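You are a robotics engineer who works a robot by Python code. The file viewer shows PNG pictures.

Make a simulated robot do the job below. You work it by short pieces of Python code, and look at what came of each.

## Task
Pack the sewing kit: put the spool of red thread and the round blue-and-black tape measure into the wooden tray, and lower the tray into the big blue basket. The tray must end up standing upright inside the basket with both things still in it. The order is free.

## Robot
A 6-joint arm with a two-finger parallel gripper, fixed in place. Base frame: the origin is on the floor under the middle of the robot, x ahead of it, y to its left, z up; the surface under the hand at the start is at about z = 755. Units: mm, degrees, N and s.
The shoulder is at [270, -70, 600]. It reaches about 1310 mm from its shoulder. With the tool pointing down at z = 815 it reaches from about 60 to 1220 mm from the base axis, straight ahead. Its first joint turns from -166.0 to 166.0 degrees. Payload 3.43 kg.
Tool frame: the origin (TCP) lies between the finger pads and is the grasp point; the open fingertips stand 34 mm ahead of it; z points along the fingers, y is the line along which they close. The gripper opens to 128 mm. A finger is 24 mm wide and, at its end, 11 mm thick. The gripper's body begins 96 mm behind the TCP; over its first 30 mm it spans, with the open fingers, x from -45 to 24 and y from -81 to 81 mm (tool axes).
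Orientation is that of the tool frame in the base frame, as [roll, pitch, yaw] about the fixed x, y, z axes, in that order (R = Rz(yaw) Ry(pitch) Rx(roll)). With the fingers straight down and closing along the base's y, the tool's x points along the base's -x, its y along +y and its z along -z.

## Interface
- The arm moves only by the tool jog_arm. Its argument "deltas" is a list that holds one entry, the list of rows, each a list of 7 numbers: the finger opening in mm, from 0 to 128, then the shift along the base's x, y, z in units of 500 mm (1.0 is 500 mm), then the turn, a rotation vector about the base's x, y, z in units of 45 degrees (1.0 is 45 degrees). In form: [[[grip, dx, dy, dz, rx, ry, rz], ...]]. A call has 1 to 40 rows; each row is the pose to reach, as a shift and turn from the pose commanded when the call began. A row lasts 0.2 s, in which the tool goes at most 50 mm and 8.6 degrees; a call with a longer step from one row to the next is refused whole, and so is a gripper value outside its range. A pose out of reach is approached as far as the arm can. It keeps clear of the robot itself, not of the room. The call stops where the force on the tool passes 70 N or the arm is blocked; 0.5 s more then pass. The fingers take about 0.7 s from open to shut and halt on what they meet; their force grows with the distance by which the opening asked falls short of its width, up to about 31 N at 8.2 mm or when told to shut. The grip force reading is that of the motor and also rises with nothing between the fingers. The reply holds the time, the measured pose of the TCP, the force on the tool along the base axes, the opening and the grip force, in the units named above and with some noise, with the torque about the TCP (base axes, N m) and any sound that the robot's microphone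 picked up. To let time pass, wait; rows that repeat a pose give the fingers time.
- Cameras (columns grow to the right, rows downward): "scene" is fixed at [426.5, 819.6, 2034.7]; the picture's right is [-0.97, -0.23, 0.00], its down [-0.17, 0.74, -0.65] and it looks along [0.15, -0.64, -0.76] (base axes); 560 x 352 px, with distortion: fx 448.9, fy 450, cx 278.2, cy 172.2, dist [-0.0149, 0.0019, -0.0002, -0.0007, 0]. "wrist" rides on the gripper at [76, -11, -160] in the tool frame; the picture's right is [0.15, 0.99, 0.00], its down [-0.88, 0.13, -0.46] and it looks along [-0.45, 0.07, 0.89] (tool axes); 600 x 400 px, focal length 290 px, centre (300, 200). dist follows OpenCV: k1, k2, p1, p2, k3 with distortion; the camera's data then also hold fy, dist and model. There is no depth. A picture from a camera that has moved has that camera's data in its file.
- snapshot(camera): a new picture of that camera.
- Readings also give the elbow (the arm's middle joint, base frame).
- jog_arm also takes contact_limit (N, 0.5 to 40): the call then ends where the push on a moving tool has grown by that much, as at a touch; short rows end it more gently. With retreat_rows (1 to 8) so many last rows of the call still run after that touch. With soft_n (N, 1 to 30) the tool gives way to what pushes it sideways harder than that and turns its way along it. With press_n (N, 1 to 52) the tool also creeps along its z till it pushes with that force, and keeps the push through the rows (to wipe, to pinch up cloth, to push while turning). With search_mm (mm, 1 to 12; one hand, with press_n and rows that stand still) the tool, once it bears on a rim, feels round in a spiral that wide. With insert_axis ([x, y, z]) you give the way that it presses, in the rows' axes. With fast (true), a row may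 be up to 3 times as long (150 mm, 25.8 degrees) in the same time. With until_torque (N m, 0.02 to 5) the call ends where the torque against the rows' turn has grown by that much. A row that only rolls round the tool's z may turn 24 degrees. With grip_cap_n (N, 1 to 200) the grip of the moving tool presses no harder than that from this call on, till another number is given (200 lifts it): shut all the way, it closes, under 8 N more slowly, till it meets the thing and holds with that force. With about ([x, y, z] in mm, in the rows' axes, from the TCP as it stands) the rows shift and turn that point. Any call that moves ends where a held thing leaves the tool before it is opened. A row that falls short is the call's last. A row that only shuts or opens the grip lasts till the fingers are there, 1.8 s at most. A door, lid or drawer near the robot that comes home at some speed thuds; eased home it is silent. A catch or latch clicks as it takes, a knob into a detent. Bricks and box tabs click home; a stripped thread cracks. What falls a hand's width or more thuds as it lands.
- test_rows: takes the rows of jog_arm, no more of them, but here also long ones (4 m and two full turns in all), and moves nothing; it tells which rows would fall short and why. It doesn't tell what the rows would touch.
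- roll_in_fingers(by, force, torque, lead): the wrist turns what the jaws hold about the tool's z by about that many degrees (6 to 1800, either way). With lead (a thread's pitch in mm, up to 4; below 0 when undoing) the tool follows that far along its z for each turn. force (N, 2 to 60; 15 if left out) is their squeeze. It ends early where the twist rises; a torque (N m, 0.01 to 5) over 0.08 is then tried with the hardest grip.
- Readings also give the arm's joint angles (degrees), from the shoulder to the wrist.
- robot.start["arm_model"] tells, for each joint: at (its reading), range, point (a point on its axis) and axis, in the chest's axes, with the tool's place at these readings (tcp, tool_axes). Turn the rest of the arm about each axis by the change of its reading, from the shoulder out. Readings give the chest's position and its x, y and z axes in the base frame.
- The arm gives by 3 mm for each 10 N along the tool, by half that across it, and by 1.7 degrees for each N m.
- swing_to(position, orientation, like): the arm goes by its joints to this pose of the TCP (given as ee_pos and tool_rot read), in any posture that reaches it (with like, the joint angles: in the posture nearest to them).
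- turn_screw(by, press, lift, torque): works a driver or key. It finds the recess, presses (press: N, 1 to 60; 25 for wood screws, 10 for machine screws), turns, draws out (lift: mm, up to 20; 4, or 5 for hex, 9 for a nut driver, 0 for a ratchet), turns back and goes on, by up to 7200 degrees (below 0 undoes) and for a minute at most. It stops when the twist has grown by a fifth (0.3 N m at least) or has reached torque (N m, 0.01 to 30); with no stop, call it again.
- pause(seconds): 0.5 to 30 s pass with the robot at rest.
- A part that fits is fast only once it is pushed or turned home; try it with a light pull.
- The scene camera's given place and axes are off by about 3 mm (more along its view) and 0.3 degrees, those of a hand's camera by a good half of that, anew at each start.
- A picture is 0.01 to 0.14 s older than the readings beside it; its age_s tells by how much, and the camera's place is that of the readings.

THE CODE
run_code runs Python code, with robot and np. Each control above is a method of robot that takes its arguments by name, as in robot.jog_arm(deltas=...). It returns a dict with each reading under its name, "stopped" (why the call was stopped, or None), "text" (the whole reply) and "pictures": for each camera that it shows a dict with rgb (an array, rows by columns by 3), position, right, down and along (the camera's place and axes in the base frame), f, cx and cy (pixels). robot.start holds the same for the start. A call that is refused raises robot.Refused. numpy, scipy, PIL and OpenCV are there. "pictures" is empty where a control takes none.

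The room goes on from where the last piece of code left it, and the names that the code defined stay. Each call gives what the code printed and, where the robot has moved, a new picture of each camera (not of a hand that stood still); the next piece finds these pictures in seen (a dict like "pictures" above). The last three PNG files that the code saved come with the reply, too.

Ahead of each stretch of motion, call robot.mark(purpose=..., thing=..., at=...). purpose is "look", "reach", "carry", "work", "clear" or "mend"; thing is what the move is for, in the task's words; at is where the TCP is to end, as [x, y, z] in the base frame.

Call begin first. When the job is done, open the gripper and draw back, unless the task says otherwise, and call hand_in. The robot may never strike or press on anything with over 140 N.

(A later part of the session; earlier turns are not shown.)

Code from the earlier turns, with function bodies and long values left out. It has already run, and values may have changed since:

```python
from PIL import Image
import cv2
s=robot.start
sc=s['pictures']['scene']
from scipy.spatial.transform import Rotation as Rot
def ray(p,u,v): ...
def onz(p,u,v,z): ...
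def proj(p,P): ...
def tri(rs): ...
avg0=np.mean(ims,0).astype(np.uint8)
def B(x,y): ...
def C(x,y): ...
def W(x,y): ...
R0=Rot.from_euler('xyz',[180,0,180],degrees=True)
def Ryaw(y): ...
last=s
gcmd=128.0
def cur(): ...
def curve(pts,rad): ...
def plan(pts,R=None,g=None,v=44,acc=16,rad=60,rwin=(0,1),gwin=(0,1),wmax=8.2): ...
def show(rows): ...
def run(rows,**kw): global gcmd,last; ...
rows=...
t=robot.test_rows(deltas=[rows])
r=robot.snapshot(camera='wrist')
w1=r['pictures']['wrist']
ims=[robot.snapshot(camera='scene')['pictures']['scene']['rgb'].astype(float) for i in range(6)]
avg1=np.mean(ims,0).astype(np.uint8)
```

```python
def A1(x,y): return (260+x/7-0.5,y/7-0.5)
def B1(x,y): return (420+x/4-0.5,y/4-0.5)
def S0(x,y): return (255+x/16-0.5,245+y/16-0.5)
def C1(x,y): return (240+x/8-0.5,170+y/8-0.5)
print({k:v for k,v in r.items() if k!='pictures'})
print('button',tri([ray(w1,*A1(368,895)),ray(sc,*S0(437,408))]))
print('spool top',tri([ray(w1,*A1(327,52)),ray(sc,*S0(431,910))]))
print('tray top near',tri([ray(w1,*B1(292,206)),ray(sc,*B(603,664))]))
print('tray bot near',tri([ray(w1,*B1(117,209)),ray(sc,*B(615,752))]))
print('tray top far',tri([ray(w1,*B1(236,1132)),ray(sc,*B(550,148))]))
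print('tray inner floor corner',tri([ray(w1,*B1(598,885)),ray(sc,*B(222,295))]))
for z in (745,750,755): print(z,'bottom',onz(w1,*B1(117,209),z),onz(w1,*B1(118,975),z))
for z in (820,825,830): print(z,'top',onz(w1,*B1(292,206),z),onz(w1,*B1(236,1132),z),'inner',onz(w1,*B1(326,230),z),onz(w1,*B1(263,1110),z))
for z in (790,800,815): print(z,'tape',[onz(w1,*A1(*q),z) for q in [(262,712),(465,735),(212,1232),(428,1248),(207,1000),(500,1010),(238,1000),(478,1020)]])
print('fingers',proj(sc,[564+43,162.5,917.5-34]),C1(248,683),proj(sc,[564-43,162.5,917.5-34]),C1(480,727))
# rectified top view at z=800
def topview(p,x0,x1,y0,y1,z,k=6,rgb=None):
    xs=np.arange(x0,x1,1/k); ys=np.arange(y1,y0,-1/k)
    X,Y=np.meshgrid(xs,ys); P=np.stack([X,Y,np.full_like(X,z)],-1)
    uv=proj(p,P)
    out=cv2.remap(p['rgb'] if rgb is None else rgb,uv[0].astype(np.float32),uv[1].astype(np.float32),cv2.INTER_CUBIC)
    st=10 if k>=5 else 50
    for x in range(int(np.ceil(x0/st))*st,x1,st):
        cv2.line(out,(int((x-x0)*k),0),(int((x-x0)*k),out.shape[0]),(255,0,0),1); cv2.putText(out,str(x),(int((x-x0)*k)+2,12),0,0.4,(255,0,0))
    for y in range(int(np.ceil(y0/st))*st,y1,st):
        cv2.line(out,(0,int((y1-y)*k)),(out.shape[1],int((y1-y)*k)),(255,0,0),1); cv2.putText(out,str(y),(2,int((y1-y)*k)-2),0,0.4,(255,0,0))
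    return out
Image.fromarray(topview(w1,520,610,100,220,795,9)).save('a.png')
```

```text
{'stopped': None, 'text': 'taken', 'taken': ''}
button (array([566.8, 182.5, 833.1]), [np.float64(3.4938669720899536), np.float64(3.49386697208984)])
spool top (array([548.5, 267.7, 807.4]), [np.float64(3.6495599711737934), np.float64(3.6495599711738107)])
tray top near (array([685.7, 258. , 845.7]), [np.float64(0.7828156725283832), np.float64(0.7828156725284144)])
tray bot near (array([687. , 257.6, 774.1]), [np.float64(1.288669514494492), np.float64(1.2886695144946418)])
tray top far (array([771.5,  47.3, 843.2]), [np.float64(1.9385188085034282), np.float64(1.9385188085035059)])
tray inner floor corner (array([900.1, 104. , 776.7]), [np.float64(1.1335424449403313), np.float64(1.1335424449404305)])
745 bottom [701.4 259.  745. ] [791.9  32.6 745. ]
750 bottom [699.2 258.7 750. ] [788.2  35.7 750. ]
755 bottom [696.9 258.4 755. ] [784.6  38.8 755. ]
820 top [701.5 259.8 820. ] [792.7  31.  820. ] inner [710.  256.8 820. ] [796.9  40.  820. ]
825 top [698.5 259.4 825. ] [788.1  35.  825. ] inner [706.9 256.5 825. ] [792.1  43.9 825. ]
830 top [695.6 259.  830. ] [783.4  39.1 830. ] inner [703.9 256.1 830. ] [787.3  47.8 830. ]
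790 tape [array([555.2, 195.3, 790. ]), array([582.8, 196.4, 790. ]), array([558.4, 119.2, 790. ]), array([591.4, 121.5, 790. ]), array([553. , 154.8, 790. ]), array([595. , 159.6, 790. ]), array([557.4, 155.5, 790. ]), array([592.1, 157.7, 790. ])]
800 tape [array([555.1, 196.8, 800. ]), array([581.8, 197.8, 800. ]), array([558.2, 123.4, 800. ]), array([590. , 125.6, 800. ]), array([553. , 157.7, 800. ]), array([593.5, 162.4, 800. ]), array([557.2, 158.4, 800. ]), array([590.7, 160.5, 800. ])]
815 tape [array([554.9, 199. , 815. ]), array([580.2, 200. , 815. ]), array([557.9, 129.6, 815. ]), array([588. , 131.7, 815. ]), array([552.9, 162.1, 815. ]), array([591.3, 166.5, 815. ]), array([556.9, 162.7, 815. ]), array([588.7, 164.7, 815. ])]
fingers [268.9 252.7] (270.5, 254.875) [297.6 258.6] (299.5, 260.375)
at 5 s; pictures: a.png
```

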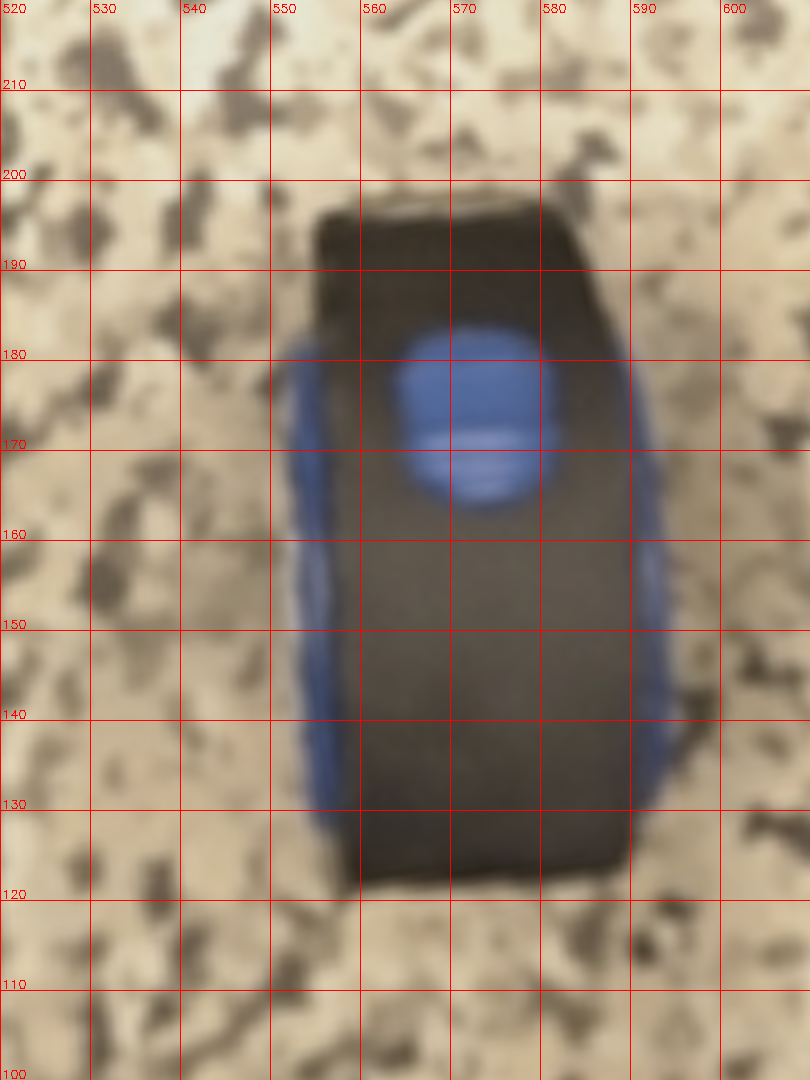

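```python
from scipy.optimize import minimize
from scipy.ndimage import map_coordinates,gaussian_filter
gs=avg0.astype(float).mean(2); gw=gaussian_filter(w1['rgb'].astype(float).mean(2),1.5)
gs=gs-gaussian_filter(gs,3); gw=gw-gaussian_filter(gw,9)
X,Y=np.meshgrid(np.arange(520,760,2.),np.arange(20,290,2.)); X=X.ravel();Y=Y.ravel()
m=((X>610)&(X<680+(258-Y)*0.4))|((Y<85)&(X<700))
uv=proj(w1,np.c_[X,Y,np.full_like(X,752)])
mask=np.zeros((400,600),np.uint8)
cv2.fillPoly(mask,[np.array([(335,3),(440,3),(440,235),(375,150),(345,155),(365,265),(255,255),(260,190),(340,190)])],1)
ok=(uv[0]>0)&(uv[0]<599)&(uv[1]>0)&(uv[1]<399)
m&=ok; m[m]&=mask[uv[1][m].astype(int),uv[0][m].astype(int)]>0
X=X[m];Y=Y[m]; print(len(X))
def ncc(q):
    P=np.c_[X,Y,np.full_like(X,q[0])]
    a=proj(w1,P); b=proj(sc,P)
    return -np.corrcoef(map_coordinates(gw,a[::-1]-0.5,order=1),map_coordinates(gs,[b[1]+q[2],b[0]+q[1]],order=1))[0,1]
res=sorted((ncc((z,du,dv)),z,du,dv) for z in range(736,780,4) for du in np.arange(-1,5,.7) for dv in np.arange(-3,5,.7))
print(res[:5])
o=minimize(ncc,res[0][1:],method='Nelder-Mead'); print(o.x,o.fun)
scc=dict(sc); scc['cx']+=o.x[1]; scc['cy']+=o.x[2]
def fixw(w):
    w=dict(w); w['cx']-=.5; w['cy']-=.5; return w
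w1c=fixw(w1)
print('button',tri([ray(w1c,*A1(368,895)),ray(scc,*S0(437,408))]))
print('spool top',tri([ray(w1c,*A1(327,52)),ray(scc,*S0(431,910))]))
print('tray top near',tri([ray(w1c,*B1(292,206)),ray(scc,*B(603,664))]))
print('tray bot near',tri([ray(w1c,*B1(117,209)),ray(scc,*B(615,752))]))
print('tray top far',tri([ray(w1c,*B1(236,1132)),ray(scc,*B(550,148))]))
print('tray inner floor corner',tri([ray(w1c,*B1(598,885)),ray(scc,*B(222,295))]))
```

```text
6169
[(np.float64(-0.8844722446867417), 760, np.float64(2.5), np.float64(-0.8999999999999995)), (np.float64(-0.8637567678254743), 756, np.float64(2.5), np.float64(-0.8999999999999995)), (np.float64(-0.8137210366316734), 764, np.float64(2.5), np.float64(-0.1999999999999993)), (np.float64(-0.7948217571253926), 760, np.float64(2.5), np.float64(-0.1999999999999993)), (np.float64(-0.7710734268303835), 764, np.float64(1.7999999999999998), np.float64(-0.1999999999999993))]
[759.8   2.5  -0.7] -0.9024629190001455
button (array([571.4, 179.8, 821.2]), [np.float64(0.17092904717617713), np.float64(0.1709290471761117)])
spool top (array([552.2, 268.6, 802.1]), [np.float64(0.3497898660383076), np.float64(0.34978986603831375)])
tray top near (array([693.1, 258. , 835.9]), [np.float64(0.4161354861437099), np.float64(0.41613548614378776)])
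tray bot near (array([694.5, 257.4, 762.7]), [np.float64(0.35283246185817996), np.float64(0.3528324618578873)])
tray top far (array([781.1,  42. , 833.1]), [np.float64(0.8449698173997612), np.float64(0.8449698173997986)])
tray inner floor corner (array([911.4, 100.8, 766.7]), [np.float64(0.585602541391339), np.float64(0.5856025413914691)])
at 5 s; pictures: none, as the robot has not moved
```

```python
print(last['pictures']['wrist']['position'],w1['position'],robot.snapshot(camera='wrist')['pictures']['wrist']['position'])
robot.mark(purpose='reach',thing='round blue-and-black tape measure',at=[572,158,805])
rows=plan([[572,158,870],[572,158,806]],R=Ryaw(-86.5),g=66,v=30,acc=12,rad=30,rwin=(0,0.6))
run(rows)
```

```text
Traceback (most recent call last):
  File "code9", line 2, in <module>
    print(last['pictures']['wrist']['position'],w1['position'],robot.snapshot(camera='wrist')['pictures']['wrist']['position'])
          ~~~~~~~~~~~~~~~~^^^^^^^^^
KeyError: 'wrist'
at 5 s; pictures: none, as the robot has not moved
```

```python
print(w1['position'],[robot.snapshot(camera='wrist')['pictures']['wrist']['position'] for i in range(3)])
robot.mark(purpose='reach',thing='round blue-and-black tape measure',at=[572,158,805])
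rows=plan([[572,159,870],[572,159,807]],R=Ryaw(-86.5),g=66,v=30,acc=12,rad=30,rwin=(0,0.6))
run(rows)
print([robot.snapshot(camera='wrist')['pictures']['wrist']['position'] for i in range(3)])
```

```text
[ 552.2  238.1 1076.6] [array([ 552.2,  238.1, 1076.6]), array([ 552.2,  238.1, 1076.6]), array([ 552.2,  238.1, 1076.6])]
t: 6.7
ee_pos: [572.8, 158.3, 805.5]
tool_rot: [-180.0, 0.1, 93.5]
wrist_force: [-1.1, 0.9, -0.4]
ft_torque: [0.02, -0.02, 0.01]
grip_width: 67.0
grip_force: 0.1
joint angles: [-37.3, -14.4, 0.0, 122.2, -0.2, 72.1, 123.7]
elbow: [191.3, -129.8, 1163.9]
joints allow a turn about the tool's z of: [40.0, -290.0]
chest position: [270.6, -0.5, 599.3]
chest axes: [[1.0, 0.0, -0.0012], [0.0, 1.0, 0.0005], [0.0012, -0.0005, 1.0]]
[array([558. , 234.1, 965.7]), array([558. , 234.1, 965.7]), array([558. , 234.1, 965.7])]
at 7 s; pictures: scene, wrist
```

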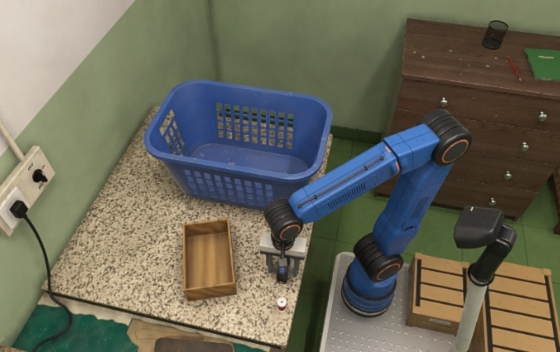

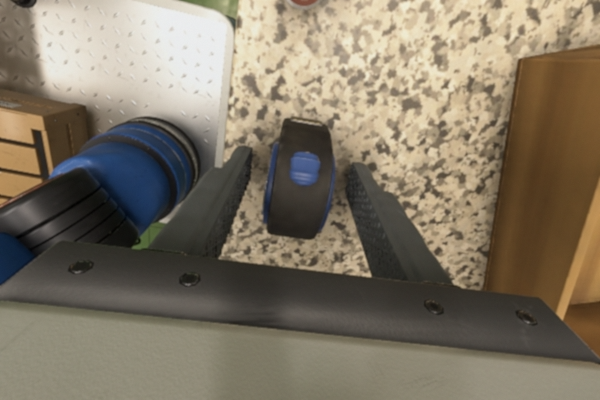

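```python
w2=seen['wrist']; w2c=fixw(w2)
run([[0,0,0,0,0,0,0]],grip_cap_n=22)
def hp(w,s1,s2):
    g=gaussian_filter(w['rgb'].astype(float).mean(2),s1); return g-gaussian_filter(g,s2)
g1=hp(w1,.7,8); g2=hp(w2,1.1,12)
X,Y=np.meshgrid(np.arange(615,685,.7),np.arange(195,255,.7)); X=X.ravel();Y=Y.ravel()
def n2(q):
    P=np.c_[X,Y,np.full_like(X,q[0])]
    a=proj(w1c,P); b=proj(w2c,P+[q[1],q[2],0])
    return -np.corrcoef(map_coordinates(g1,a[::-1],order=1),map_coordinates(g2,b[::-1],order=1))[0,1]
res=sorted((n2((z,a,b)),z,a,b) for z in range(744,770,3) for a in (-2,-1,0.01,1,2) for b in (-2,-1,0.01,1,2))
o=minimize(n2,res[0][1:],method='Powell'); print(res[:3],o.x,o.fun)
print('tray bot',tri([ray(w1c,*B1(117,209)),ray(w2c,518.5,58.5)]))
print('button',tri([ray(w1c,*A1(368,895)),ray(w2c,305,168)]))
for z in (830,833): print([onz(scc,*B(*q),z) for q in [(188,724),(603,664),(550,148),(186,193)]])
```

```text
t: 8.8
ee_pos: [573.1, 160.3, 807.3]
tool_rot: [-179.8, -0.1, 93.5]
wrist_force: [-0.9, -0.7, 1.0]
mean force: [-0.11, -0.08, 0.64]
ft_torque: [-0.01, 0.12, 0.03]
grip_width: 31.6
grip_force: 18.7
joint angles: [-37.1, -14.3, 0.0, 122.1, 0.2, 72.3, 123.5]
elbow: [192.4, -130.2, 1166.4]
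joints allow a turn about the tool's z of: [40.0, -290.0]
chest position: [270.6, -0.5, 599.3]
chest axes: [[1.0, 0.0, -0.0012], [0.0, 1.0, 0.0005], [0.0012, -0.0005, 1.0]]
[(np.float64(-0.9733622449280253), 759, 0.01, 1), (np.float64(-0.9722398514984435), 753, 1, 1), (np.float64(-0.9690485765248567), 762, 0.01, 1)] [760.3   0.    0.5] -0.994357266857222
tray bot (array([694.4, 257.9, 761.7]), [np.float64(0.35920893226068273), np.float64(0.3592089322607121)])
button (array([572.2, 179.3, 818.5]), [np.float64(0.415318203699135), np.float64(0.4153182036989967)])
[array([834. , 311.6, 830. ]), array([694.8, 255. , 830. ]), array([782.1,  41. , 830. ]), array([918.4,  95.2, 830. ])]
[array([833. , 312.9, 833. ]), array([694.1, 256.4, 833. ]), array([781.2,  42.9, 833. ]), array([917.1,  97. , 833. ])]
at 9 s; pictures: scene, wrist
```

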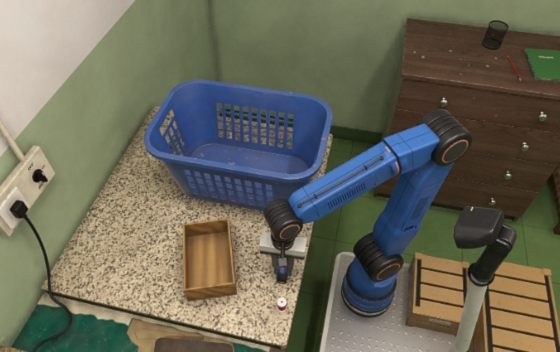

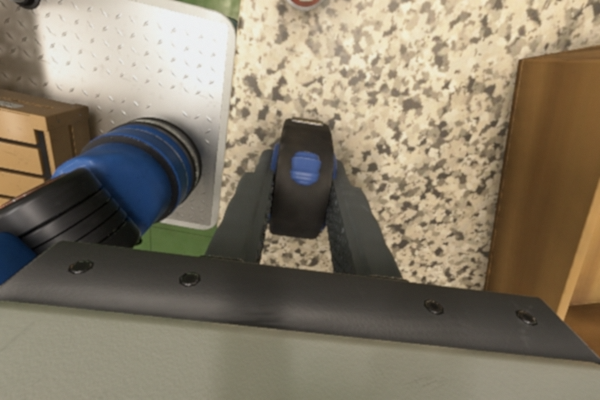

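```python
robot.mark(purpose='carry',thing='round blue-and-black tape measure',at=[803,173,814])
rows=plan([[580,160,920],[803,173,920],[803,173,825]],R=Ryaw(-68.1),v=40,acc=12,rad=70,rwin=(0.12,0.8))
show(rows)
run(rows)
```

```text
0 [573.6 160.3 815.2] [-0. -0.  0.]
0 [574.8 160.2 834.5] [-0. -0.  0.]
0 [577.5 160.2 864.9] [-0.  -0.   0.5]
0 [592.9 160.9 899. ] [-0.  -0.   2.7]
0 [625.2 162.7 917.3] [-0.  -0.1  5.6]
0 [662.8 164.8 920. ] [-0.  -0.1  8.9]
0 [700.5 167.  920. ] [-0.  -0.1 12.2]
0 [738.3 169.2 919.9] [-0.  -0.2 15.2]
0 [774.5 171.3 910.8] [-0.1 -0.2 17.6]
0 [798.  172.7 882.3] [-0.1 -0.2 18.4]
0 [803.  173.  852.2] [-0.1 -0.2 18.4]
0 [803.  173.  832.9] [-0.1 -0.2 18.4]
0 [803. 173. 825.] [-0.1 -0.2 18.4]
t: 11.8
ee_pos: [802.0, 171.7, 823.1]
tool_rot: [179.5, -0.1, 111.6]
wrist_force: [0.4, 0.4, -2.1]
ft_torque: [0.0, 0.0, -0.03]
grip_width: 31.6
grip_force: 18.7
joint angles: [-24.5, 5.4, 0.0, 100.3, 0.0, 73.7, 92.9]
elbow: [356.9, -29.2, 1165.2]
joints allow a turn about the tool's z of: [80.0, -260.0]
chest position: [271.8, 0.1, 598.4]
chest axes: [[1.0, 0.0, -0.0017], [0.0, 1.0, 0.0001], [0.0017, -0.0001, 1.0]]
at 12 s; pictures: scene, wrist
```

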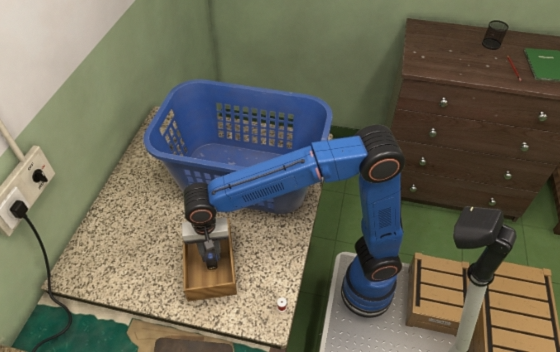

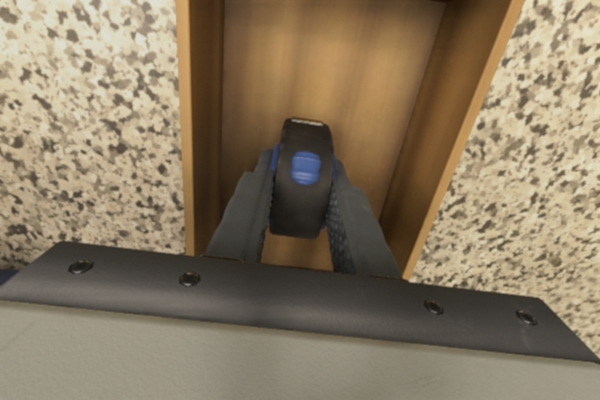

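```python
w3=seen['wrist']; w3c=fixw(w3)
rows=[[0,0,0,-d/500,0,0,0] for d in (3,5.5,7.5,9,10.5,12,13.5,15,16.5)]
run(rows,contact_limit=3)
print(last['stopped'])
```

```text
t: 14.0
ee_pos: [801.4, 171.8, 812.6]
tool_rot: [179.5, -0.1, 111.6]
wrist_force: [-0.3, 0.1, -2.5]
ft_torque: [0.01, 0.02, 0.0]
grip_width: 31.6
grip_force: 18.4
joint angles: [-24.5, 5.5, 0.0, 101.4, 0.0, 72.4, 93.0]
elbow: [360.6, -29.1, 1165.5]
joints allow a turn about the tool's z of: [80.0, -260.0]
chest position: [271.8, -0.0, 598.4]
chest axes: [[1.0, 0.0, -0.0017], [0.0, 1.0, 0.0001], [0.0017, -0.0001, 1.0]]
stopped in row 8: the force on the tool changed by as much as was asked; the commanded pose now lies on the row's line, as far along as the tool got
stopped in row 8: the force on the tool changed by as much as was asked; the commanded pose now lies on the row's line, as far along as the tool got
at 14 s; pictures: scene, wrist
```

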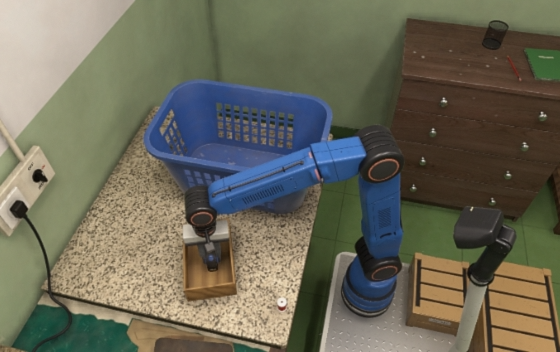

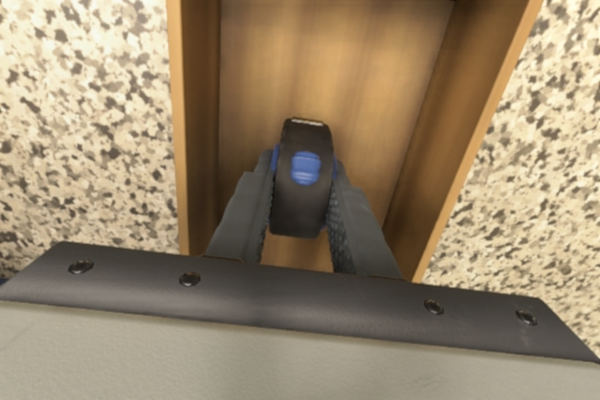

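```python
w4=seen['wrist']; w4c=fixw(w4)
robot.mark(purpose='clear',thing='round blue-and-black tape measure',at=[801,172,813])
run([[58,0,0,0,0,0,0]])
robot.mark(purpose='reach',thing='spool of red thread',at=[552,268,802])
rows=plan([[801,172,915],[552,268,915],[552,268,858]],R=Ryaw(-68.1),v=42,acc=14,rad=[45,55],rwin=(0.2,0.8))
run(rows)
```

```text
t: 14.9
ee_pos: [801.3, 171.5, 813.0]
tool_rot: [179.6, -0.1, 111.6]
wrist_force: [0.1, 0.4, -0.1]
mean force: [0.04, 0.04, -1.45]
ft_torque: [0.0, -0.02, 0.02]
grip_width: 58.0
grip_force: 0.1
joint angles: [-24.5, 5.5, 0.0, 101.4, 0.0, 72.5, 92.9]
elbow: [360.6, -29.1, 1165.5]
joints allow a turn about the tool's z of: [80.0, -260.0]
chest position: [271.8, -0.0, 598.5]
chest axes: [[1.0, 0.0, -0.0016], [0.0, 1.0, 0.0001], [0.0016, -0.0001, 1.0]]
t: 17.7
ee_pos: [552.1, 266.5, 857.3]
tool_rot: [180.0, -0.1, 112.1]
wrist_force: [0.0, -0.6, 0.1]
ft_torque: [0.0, -0.01, 0.01]
grip_width: 58.0
grip_force: 0.1
joint angles: [-50.2, -9.2, 0.0, 111.9, 0.0, 77.2, 118.2]
elbow: [240.4, -106.7, 1169.1]
joints allow a turn about the tool's z of: [50.0, -290.0]
chest position: [271.6, -0.0, 598.5]
chest axes: [[1.0, 0.0, -0.0013], [0.0, 1.0, 0.0002], [0.0013, -0.0002, 1.0]]
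at 18 s; pictures: scene, wrist
```

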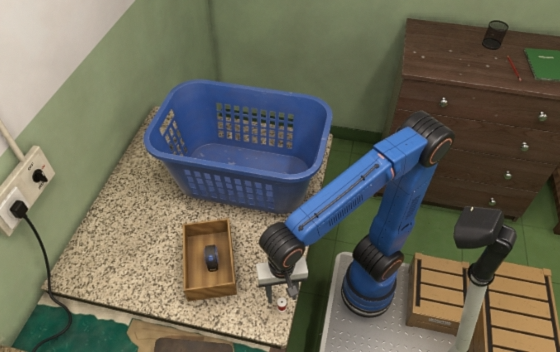

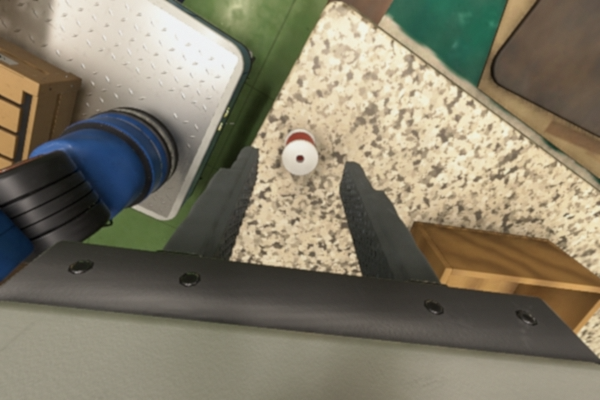

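```python
w5=seen['wrist']; w5c=fixw(w5)
print(w5['position'])
print('spool top',tri([ray(w1c,*A1(327,52)),ray(w5c,299.8,158.2)]))
Image.fromarray(w5['rgb']).crop((230,110,380,220)).resize((1200,880),Image.BICUBIC).save('a.png')
p,Rc=cur()
for sy in (-1,1):
    for sx in (-1,1): print((proj(w5c,p+Rc.apply([12*sx,29*sy,34]))+0.5-[230,110])*8)
```

```text
[ 514.2  331.9 1016.5]
spool top (array([552.4, 268.7, 801.2]), [np.float64(0.167945621400332), np.float64(0.16794562140016753)])
[212.7 568.4]
[235.1 313.7]
[842.  653.4]
[897.5 408.2]
at 18 s; pictures: a.png
```

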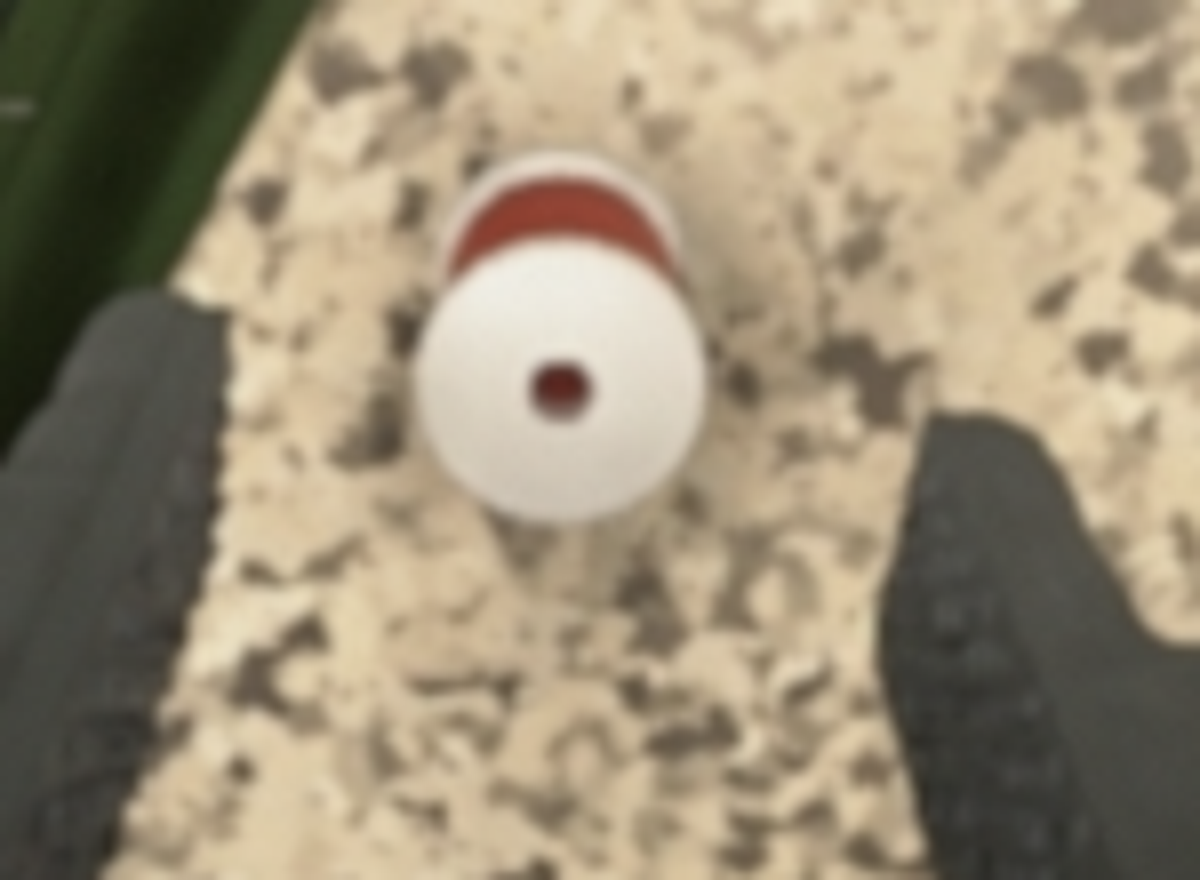

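```python
rows=plan([[551.5,268.2,801]],v=22,acc=9)
run(rows)
if last['stopped'] is None and abs(last['wrist_force'][2])<3:
    run([[0,0,0,0,0,0,0]],grip_cap_n=12)
```

```text
t: 19.1
ee_pos: [553.1, 268.6, 802.5]
tool_rot: [180.0, -0.1, 112.1]
wrist_force: [0.7, -0.2, -0.8]
ft_torque: [-0.01, 0.0, -0.02]
grip_width: 58.0
grip_force: 0.2
joint angles: [-50.3, -8.1, 0.0, 117.3, 0.0, 70.6, 118.2]
elbow: [249.4, -99.3, 1170.8]
joints allow a turn about the tool's z of: [50.0, -290.0]
chest position: [271.6, -0.0, 598.5]
chest axes: [[1.0, 0.0, -0.0013], [0.0, 1.0, 0.0001], [0.0013, -0.0001, 1.0]]
t: 21.3
ee_pos: [552.7, 268.7, 802.8]
tool_rot: [-179.8, 0.0, 112.1]
wrist_force: [0.0, -0.9, 0.6]
mean force: [-0.03, -0.02, 0.08]
ft_torque: [-0.01, -0.02, -0.01]
grip_width: 27.1
grip_force: 10.7
joint angles: [-50.3, -7.9, 0.0, 117.2, 0.0, 71.0, 118.2]
elbow: [246.3, -93.6, 1169.6]
joints allow a turn about the tool's z of: [50.0, -290.0]
chest position: [271.6, -0.0, 598.6]
chest axes: [[1.0, 0.0, -0.0013], [0.0, 1.0, 0.0002], [0.0013, -0.0002, 1.0]]
at 21 s; pictures: scene, wrist
```

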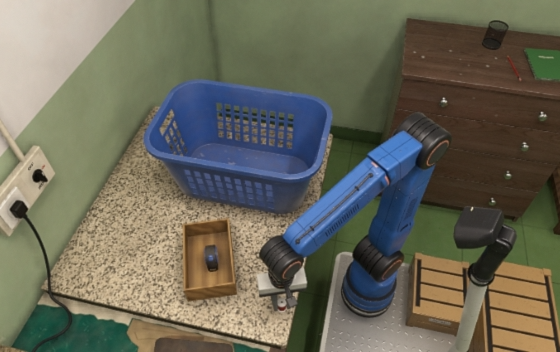

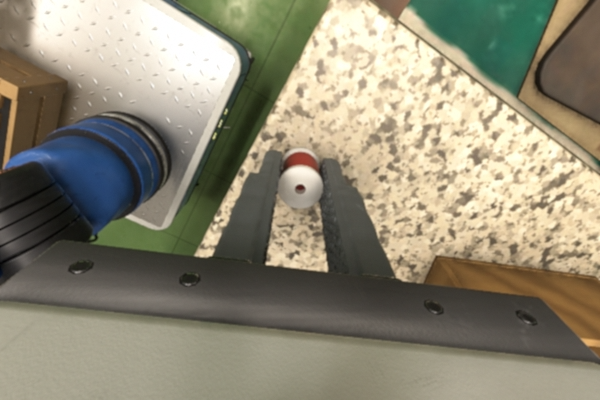

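```python
robot.mark(purpose='carry',thing='spool of red thread',at=[778,245,809])
rows=plan([[558,268,915],[779,245,915],[779,245,819]],v=40,acc=12,rad=65)
run(rows)
```

```text
t: 24.4
ee_pos: [777.7, 244.4, 817.6]
tool_rot: [-180.0, 0.0, 112.1]
wrist_force: [0.9, 0.3, -0.5]
ft_torque: [0.02, 0.01, -0.01]
grip_width: 27.1
grip_force: 10.5
joint angles: [-31.8, 7.1, 0.0, 99.0, -0.1, 73.8, 99.8]
elbow: [370.7, -9.4, 1162.2]
joints allow a turn about the tool's z of: [70.0, -270.0]
chest position: [271.8, 0.1, 598.5]
chest axes: [[1.0, -0.0001, -0.0016], [0.0001, 1.0, -0.0001], [0.0016, 0.0001, 1.0]]
at 24 s; pictures: scene, wrist
```

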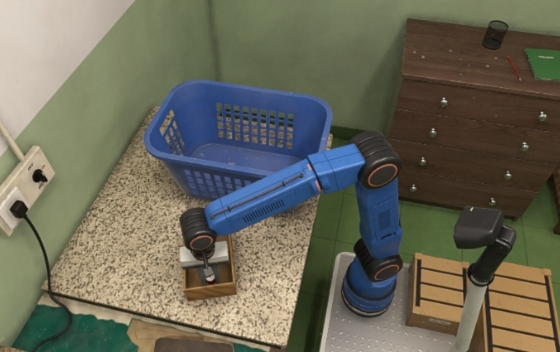

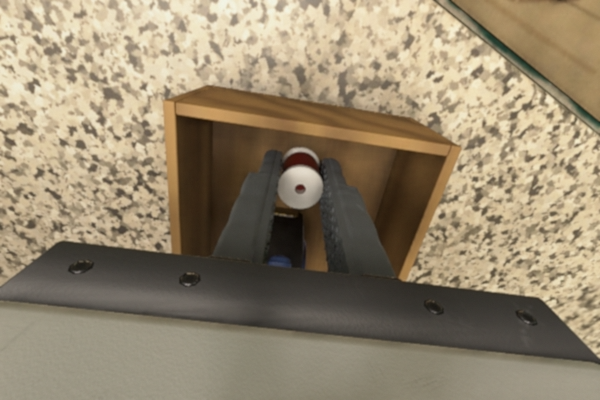

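```python
w6=seen['wrist']; w6c=fixw(w6)
rows=[[0,0,0,-d/500,0,0,0] for d in (3,5.5,7,8.5,9.5,10.5,11.5,12.5,13.5)]
run(rows,contact_limit=3)
print('corner',tri([ray(w1c,*B1(292,206)),ray(w6c,163.5,100.5)]))
print(onz(w6c,460,146,832))
# near wall's top edges in earlier picture
Image.fromarray(topview(w3c,690,790,70,250,832,7)).save('a.png')
```

```text
t: 26.5
ee_pos: [779.1, 245.6, 806.2]
tool_rot: [-179.9, 0.0, 112.1]
wrist_force: [0.1, -0.6, -0.7]
ft_torque: [-0.01, 0.02, -0.02]
grip_width: 27.1
grip_force: 10.9
joint angles: [-31.8, 7.4, 0.0, 99.9, -0.1, 72.7, 99.8]
elbow: [372.8, -8.1, 1165.5]
joints allow a turn about the tool's z of: [70.0, -270.0]
chest position: [271.8, 0.2, 598.5]
chest axes: [[1.0, 0.0, -0.0016], [0.0, 1.0, -0.0001], [0.0016, 0.0001, 1.0]]
stopped in row 8: the force on the tool changed by as much as was asked; the commanded pose now lies on the row's line, as far along as the tool got
corner (array([694.2, 258.8, 833. ]), [np.float64(0.38551983991379024), np.float64(0.3855198399137534)])
[832.3 314.4 832. ]
at 26 s; pictures: scene, wrist, a.png
```

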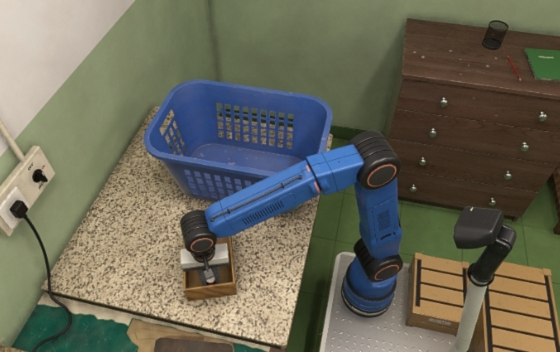

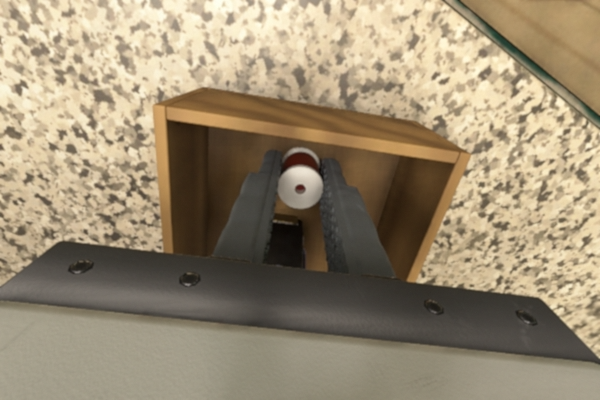

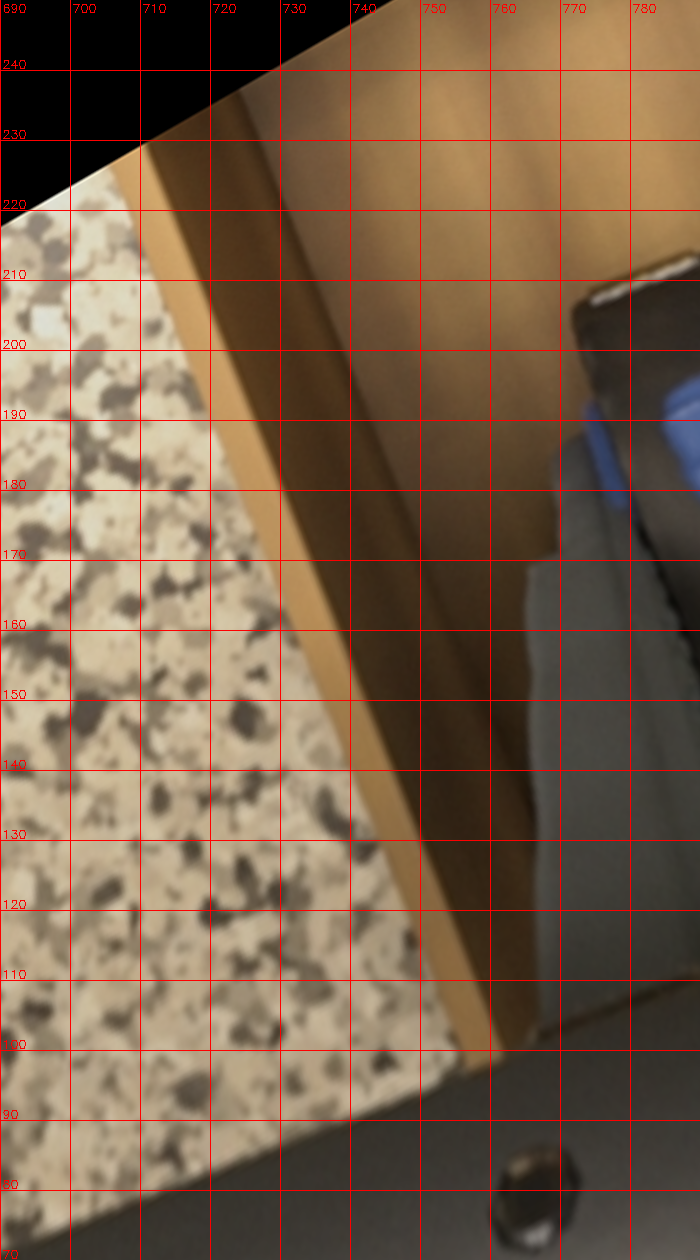

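```python
robot.mark(purpose='clear',thing='spool of red thread',at=[779,245,807])
run([[48,0,0,0,0,0,0]])
robot.mark(purpose='reach',thing='wooden tray',at=[738,151,811])
rows=plan([[779,245,898],[738,151.5,898],[738,151.5,811]],R=Ryaw(-68.4),g=28,v=30,acc=12,rad=[45,28],gwin=(0.25,0.5))
show(rows)
run(rows)
```

```text
t: 27.2
ee_pos: [778.5, 244.7, 808.0]
tool_rot: [-179.9, 0.0, 112.1]
wrist_force: [0.8, 0.7, 0.6]
mean force: [-0.01, -0.41, 0.44]
ft_torque: [-0.03, 0.04, -0.01]
grip_width: 47.9
grip_force: 0.0
joint angles: [-31.8, 7.5, 0.0, 99.7, -0.1, 72.8, 99.8]
elbow: [372.3, -8.3, 1160.7]
joints allow a turn about the tool's z of: [70.0, -270.0]
chest position: [271.8, 0.2, 598.5]
chest axes: [[1.0, 0.0, -0.0016], [0.0, 1.0, -0.0001], [0.0016, 0.0001, 1.0]]
48 [778.5 244.7 815.9] [ 0. -0. -0.]
48 [778.7 244.8 835.1] [ 0.  -0.  -0.1]
48 [778.5 244.3 863.2] [ 0.  -0.  -0.1]
41 [773.8 233.3 888.1] [ 0.  -0.  -0.2]
32 [763.5 209.5 897.8] [ 0.  -0.  -0.2]
28 [752.1 183.7 898. ] [ 0.  -0.1 -0.3]
28 [741.3 159.1 892.2] [ 0.  -0.1 -0.3]
28 [738.  151.5 866.3] [ 0.  -0.1 -0.4]
28 [738.  151.5 838.1] [ 0.  -0.1 -0.4]
28 [738.  151.5 818.9] [ 0.  -0.1 -0.5]
28 [738.  151.5 811. ] [ 0.  -0.1 -0.5]
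t: 29.8
ee_pos: [737.4, 152.6, 810.2]
tool_rot: [179.8, 0.3, 111.8]
wrist_force: [-0.6, 0.3, 1.0]
ft_torque: [-0.03, -0.03, -0.03]
grip_width: 28.0
grip_force: 0.1
joint angles: [-25.6, -0.7, 0.0, 108.9, -0.4, 71.7, 93.9]
elbow: [305.6, -53.4, 1173.8]
joints allow a turn about the tool's z of: [70.0, -260.0]
chest position: [271.7, -0.1, 598.5]
chest axes: [[1.0, -0.0001, -0.0015], [0.0001, 1.0, 0.0002], [0.0015, -0.0002, 1.0]]
at 30 s; pictures: scene, wrist
```

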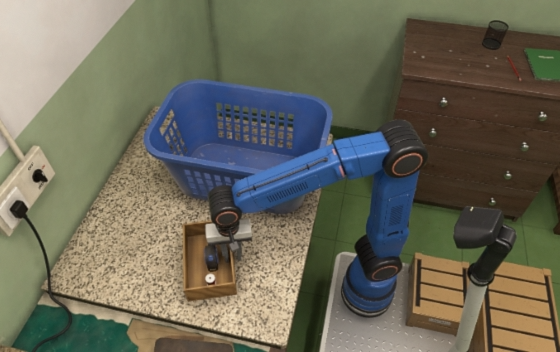

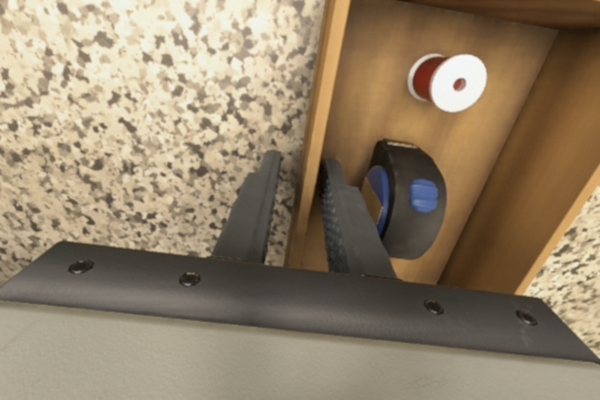

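```python
w7=seen['wrist']
run([[0,0,0,0,0,0,0]],grip_cap_n=200)
img=cv2.resize(avg1[50:230,130:350],None,fx=6,fy=6,interpolation=cv2.INTER_CUBIC)
def rr(cx,cy,a,b,r,z):
    P=[]
    for sx,sy,t0 in ((1,1,0),(-1,1,90),(-1,-1,180),(1,-1,270)):
        for t in np.radians(np.linspace(t0,t0+90,12)): P.append([cx+sx*(a-r)+r*np.cos(t),cy+sy*(b-r)+r*np.sin(t),z])
    return np.array(P)
for P,c in ((rr(797,-198,300,203,100,1022),(255,0,0)),(rr(797,-198,240,138,70,763),(0,255,0))):
    uv=(proj(scc,P).T+0.5-[130,50])*6
    cv2.polylines(img,[uv.astype(np.int32)],True,c,1)
Image.fromarray(img).save('a.png')
```

```text
t: 30.5
ee_pos: [737.3, 152.2, 810.7]
tool_rot: [180.0, 0.3, 111.9]
wrist_force: [-0.4, 0.3, 0.4]
mean force: [0.02, -0.08, 0.19]
ft_torque: [0.09, 0.06, 0.04]
grip_width: 5.6
grip_force: 31.2
joint angles: [-25.6, -0.7, 0.0, 108.8, -0.3, 71.8, 93.8]
elbow: [303.3, -52.5, 1170.8]
joints allow a turn about the tool's z of: [70.0, -260.0]
chest position: [271.7, -0.0, 598.5]
chest axes: [[1.0, 0.0, -0.0015], [0.0, 1.0, 0.0002], [0.0015, -0.0002, 1.0]]
at 31 s; pictures: scene, wrist, a.png
```

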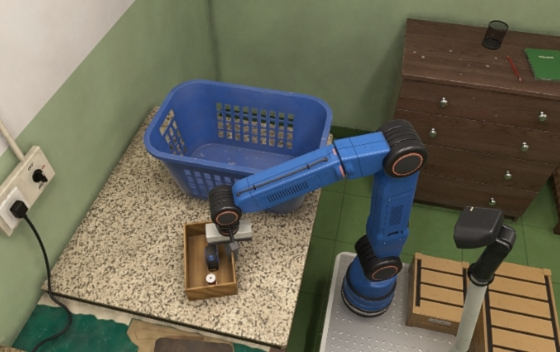

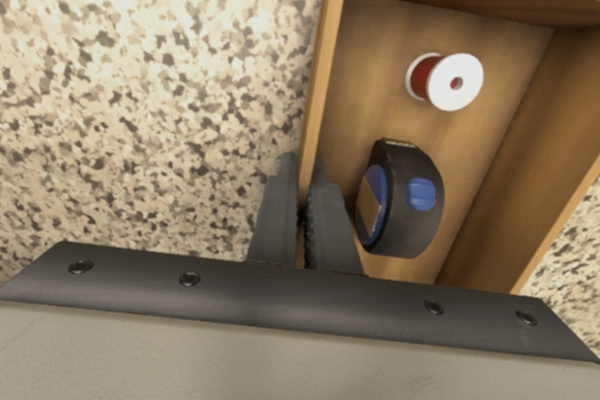

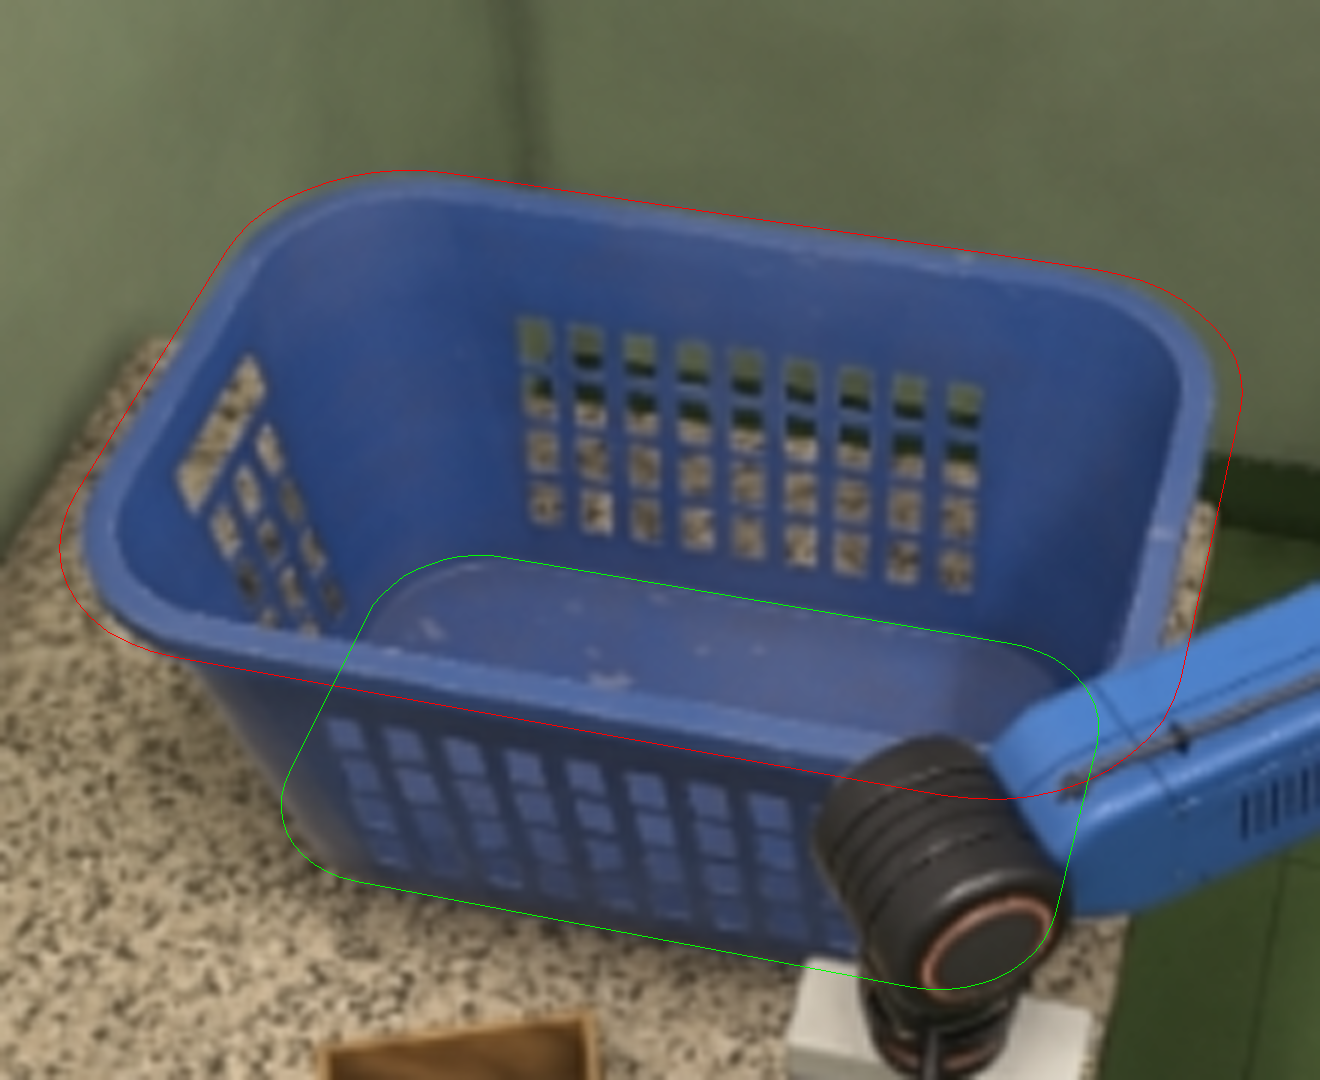

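```python
w8=seen['wrist']
robot.mark(purpose='carry',thing='wooden tray',at=[800,-246,812])
rows=plan([[738,153,860]],v=16,acc=5)
run(rows)
```

```text
t: 32.3
ee_pos: [737.5, 151.6, 859.4]
tool_rot: [-179.9, -0.1, 111.8]
wrist_force: [-0.6, 0.4, -5.6]
ft_torque: [-0.12, 0.32, 0.03]
grip_width: 5.7
grip_force: 31.1
joint angles: [-25.5, -1.4, 0.0, 103.9, 0.0, 77.6, 93.6]
elbow: [297.2, -52.9, 1174.6]
joints allow a turn about the tool's z of: [70.0, -260.0]
chest position: [271.8, -0.0, 598.4]
chest axes: [[1.0, 0.0, -0.0016], [0.0, 1.0, 0.0002], [0.0016, -0.0002, 1.0]]
at 32 s; pictures: scene, wrist
```

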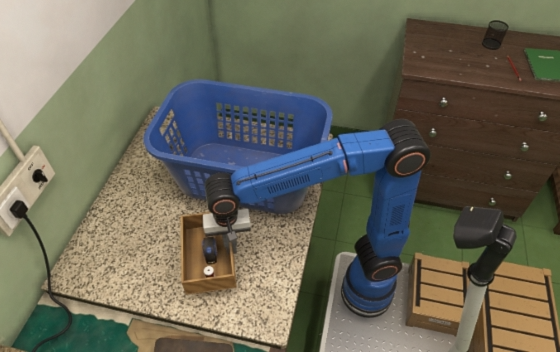

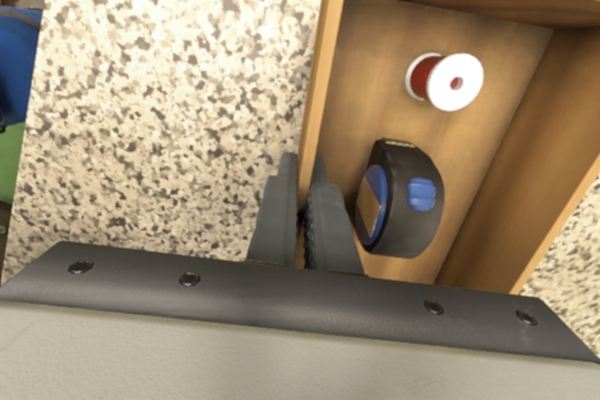

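```python
rows=plan([[742,153,1132],[800,-246,1132],[800,-246,985]],R=Ryaw(0),v=34,acc=8,rad=[110,60],rwin=(0.03,0.62))
p0,Rc=cur()
rim=np.vstack([rr(800,-198,287,195,100,1028),rr(800,-198,270,176,85,1028)])
rim=np.vstack([a+(b-a)*t for a,b in zip(rim[:-1],rim[1:]) for t in np.linspace(0,1,30)])
for r_ in rows:
    p=p0+np.array(r_[1:4])*500; R=Rot.from_rotvec(np.array(r_[4:])*45,degrees=True)*Rc
    q=R.inv().apply(rim-p)
    d=np.linalg.norm(np.maximum(np.maximum([-117,-3,-23]-q,q-[117,146,51]),0),axis=1).min()
    print(p,round(r_[6]*45),round(d))
    assert d>28
t=robot.test_rows(deltas=[rows]); print(t['text'])
if 'every row' in t['text']: run(rows)
```

```text
[737.6 151.6 864.8] 0 147
[737.8 151.7 877.9] 0 135
[738.1 151.8 898.7] 1 116
[738.6 151.9 927.3] 4 92
[739.2 152.1 960. ] 9 69
[739.7 152.3 992.8] 14 60
[ 740.3  152.4 1025.6] 19 65
[ 741.3  149.  1058.1] 25 70
[ 743.5  137.7 1088.6] 31 69
[ 747.   116.1 1112.7] 38 66
[ 751.5   86.9 1126.6] 44 61
[ 756.3   54.9 1131.7] 50 56
[ 761.    22.5 1132. ] 55 53
[ 765.7   -9.9 1132. ] 60 53
[ 770.4  -42.4 1132. ] 64 53
[ 775.1  -74.8 1132. ] 67 53
[ 779.8 -107.3 1132. ] 68 53
[ 784.5 -139.7 1132. ] 68 53
[ 789.3 -172.2 1132. ] 68 53
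[ 794.  -204.5 1130.4] 68 63
[ 798.1 -232.7 1115.4] 68 74
[ 799.9 -245.1 1085.6] 68 77
[ 800.  -246.  1052.9] 68 78
[ 800.  -246.  1024.3] 68 78
[ 800.  -246.  1003.5] 68 78
[ 800.  -246.   990.4] 68 79
[ 800. -246.  985.] 68 81
every row is in reach
t: 38.2
ee_pos: [800.5, -246.0, 983.9]
tool_rot: [-179.8, 0.6, 179.9]
wrist_force: [-0.1, -0.3, -6.3]
ft_torque: [-0.38, 0.03, 0.03]
grip_width: 5.7
grip_force: 30.8
joint angles: [18.2, 2.4, 0.0, 84.9, 0.1, 92.0, -18.1]
elbow: [333.8, -91.6, 1167.3]
joints allow a turn about the tool's z of: [190.0, -150.0]
chest position: [271.3, 0.8, 597.6]
chest axes: [[1.0, 0.0, -0.0017], [0.0, 1.0, 0.0011], [0.0017, -0.0011, 1.0]]
at 38 s; pictures: scene, wrist
```

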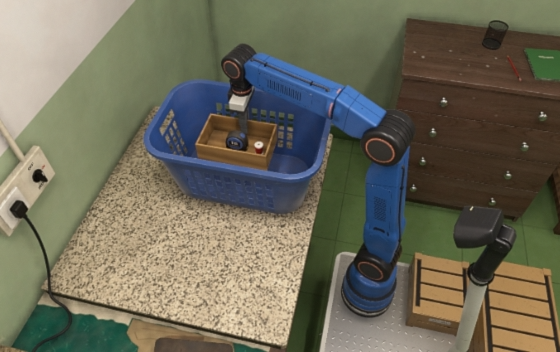

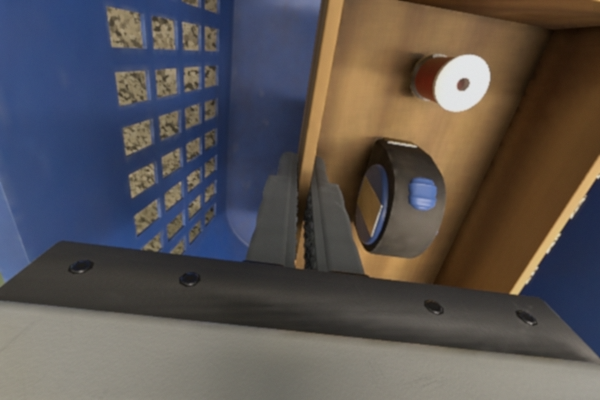

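```python
rows=plan([[800,-246,832]],R=Ryaw(0),v=28,acc=7)
run(rows)
if last['stopped'] is None and last['wrist_force'][2]<-3.5:
    rows=[[0,0,0,-d/500,0,0,0] for d in (3,6,8.5,11,13,14.5,16,17.5,19,20.5,22,23.5,25,26.5)]
    run(rows,contact_limit=5)
```

```text
t: 40.9
ee_pos: [801.3, -245.3, 833.2]
tool_rot: [179.5, -0.3, 179.8]
wrist_force: [1.0, -0.7, -6.1]
ft_torque: [-0.41, 0.03, -0.01]
grip_width: 5.7
grip_force: 31.1
joint angles: [18.3, 3.1, 0.0, 101.8, 0.2, 75.4, -18.1]
elbow: [343.9, -94.6, 1169.2]
joints allow a turn about the tool's z of: [190.0, -150.0]
chest position: [271.3, 0.8, 597.6]
chest axes: [[1.0, 0.0, -0.0018], [0.0, 1.0, 0.0012], [0.0018, -0.0012, 1.0]]
t: 43.8
ee_pos: [799.6, -244.9, 815.2]
tool_rot: [179.7, 0.1, 179.8]
wrist_force: [-0.4, 0.2, -5.6]
ft_torque: [-0.38, -0.05, -0.02]
grip_width: 5.7
grip_force: 30.8
joint angles: [18.4, 3.2, 0.0, 104.0, 0.3, 72.7, -18.3]
elbow: [343.9, -94.6, 1169.2]
joints allow a turn about the tool's z of: [190.0, -150.0]
chest position: [271.3, 0.8, 597.6]
chest axes: [[1.0, 0.0, -0.0017], [0.0, 1.0, 0.0012], [0.0017, -0.0012, 1.0]]
stopped in row 12: the force on the tool changed by as much as was asked; the commanded pose now lies on the row's line, as far along as the tool got
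at 44 s; pictures: scene, wrist
```

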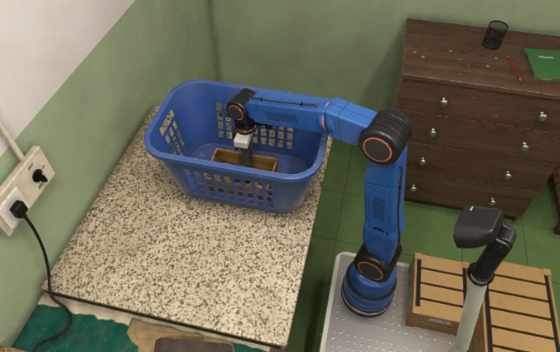

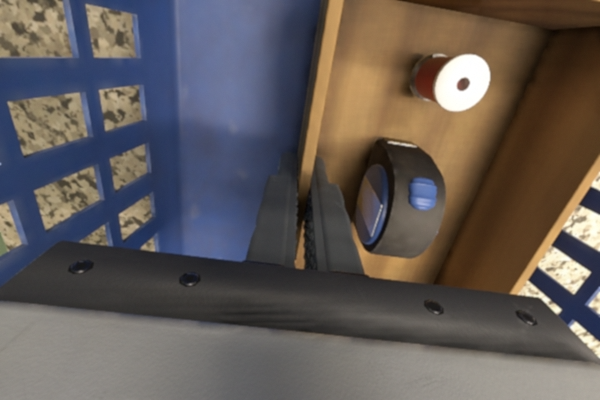

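```python
run([[0,0,0,-d/500,0,0,0] for d in (1,2,2.5)])
```

```text
t: 44.5
ee_pos: [801.0, -245.1, 814.1]
tool_rot: [179.4, 0.1, 179.8]
wrist_force: [-0.6, 0.5, 0.4]
ft_torque: [-0.32, -0.22, -0.01]
grip_width: 5.7
grip_force: 31.3
joint angles: [18.5, 3.3, 0.0, 103.8, 0.5, 72.9, -18.4]
elbow: [344.8, -96.2, 1169.5]
joints allow a turn about the tool's z of: [190.0, -150.0]
chest position: [271.2, 0.9, 597.7]
chest axes: [[1.0, 0.0, -0.0015], [0.0, 1.0, 0.0011], [0.0015, -0.0011, 1.0]]
at 45 s; pictures: scene, wrist
```

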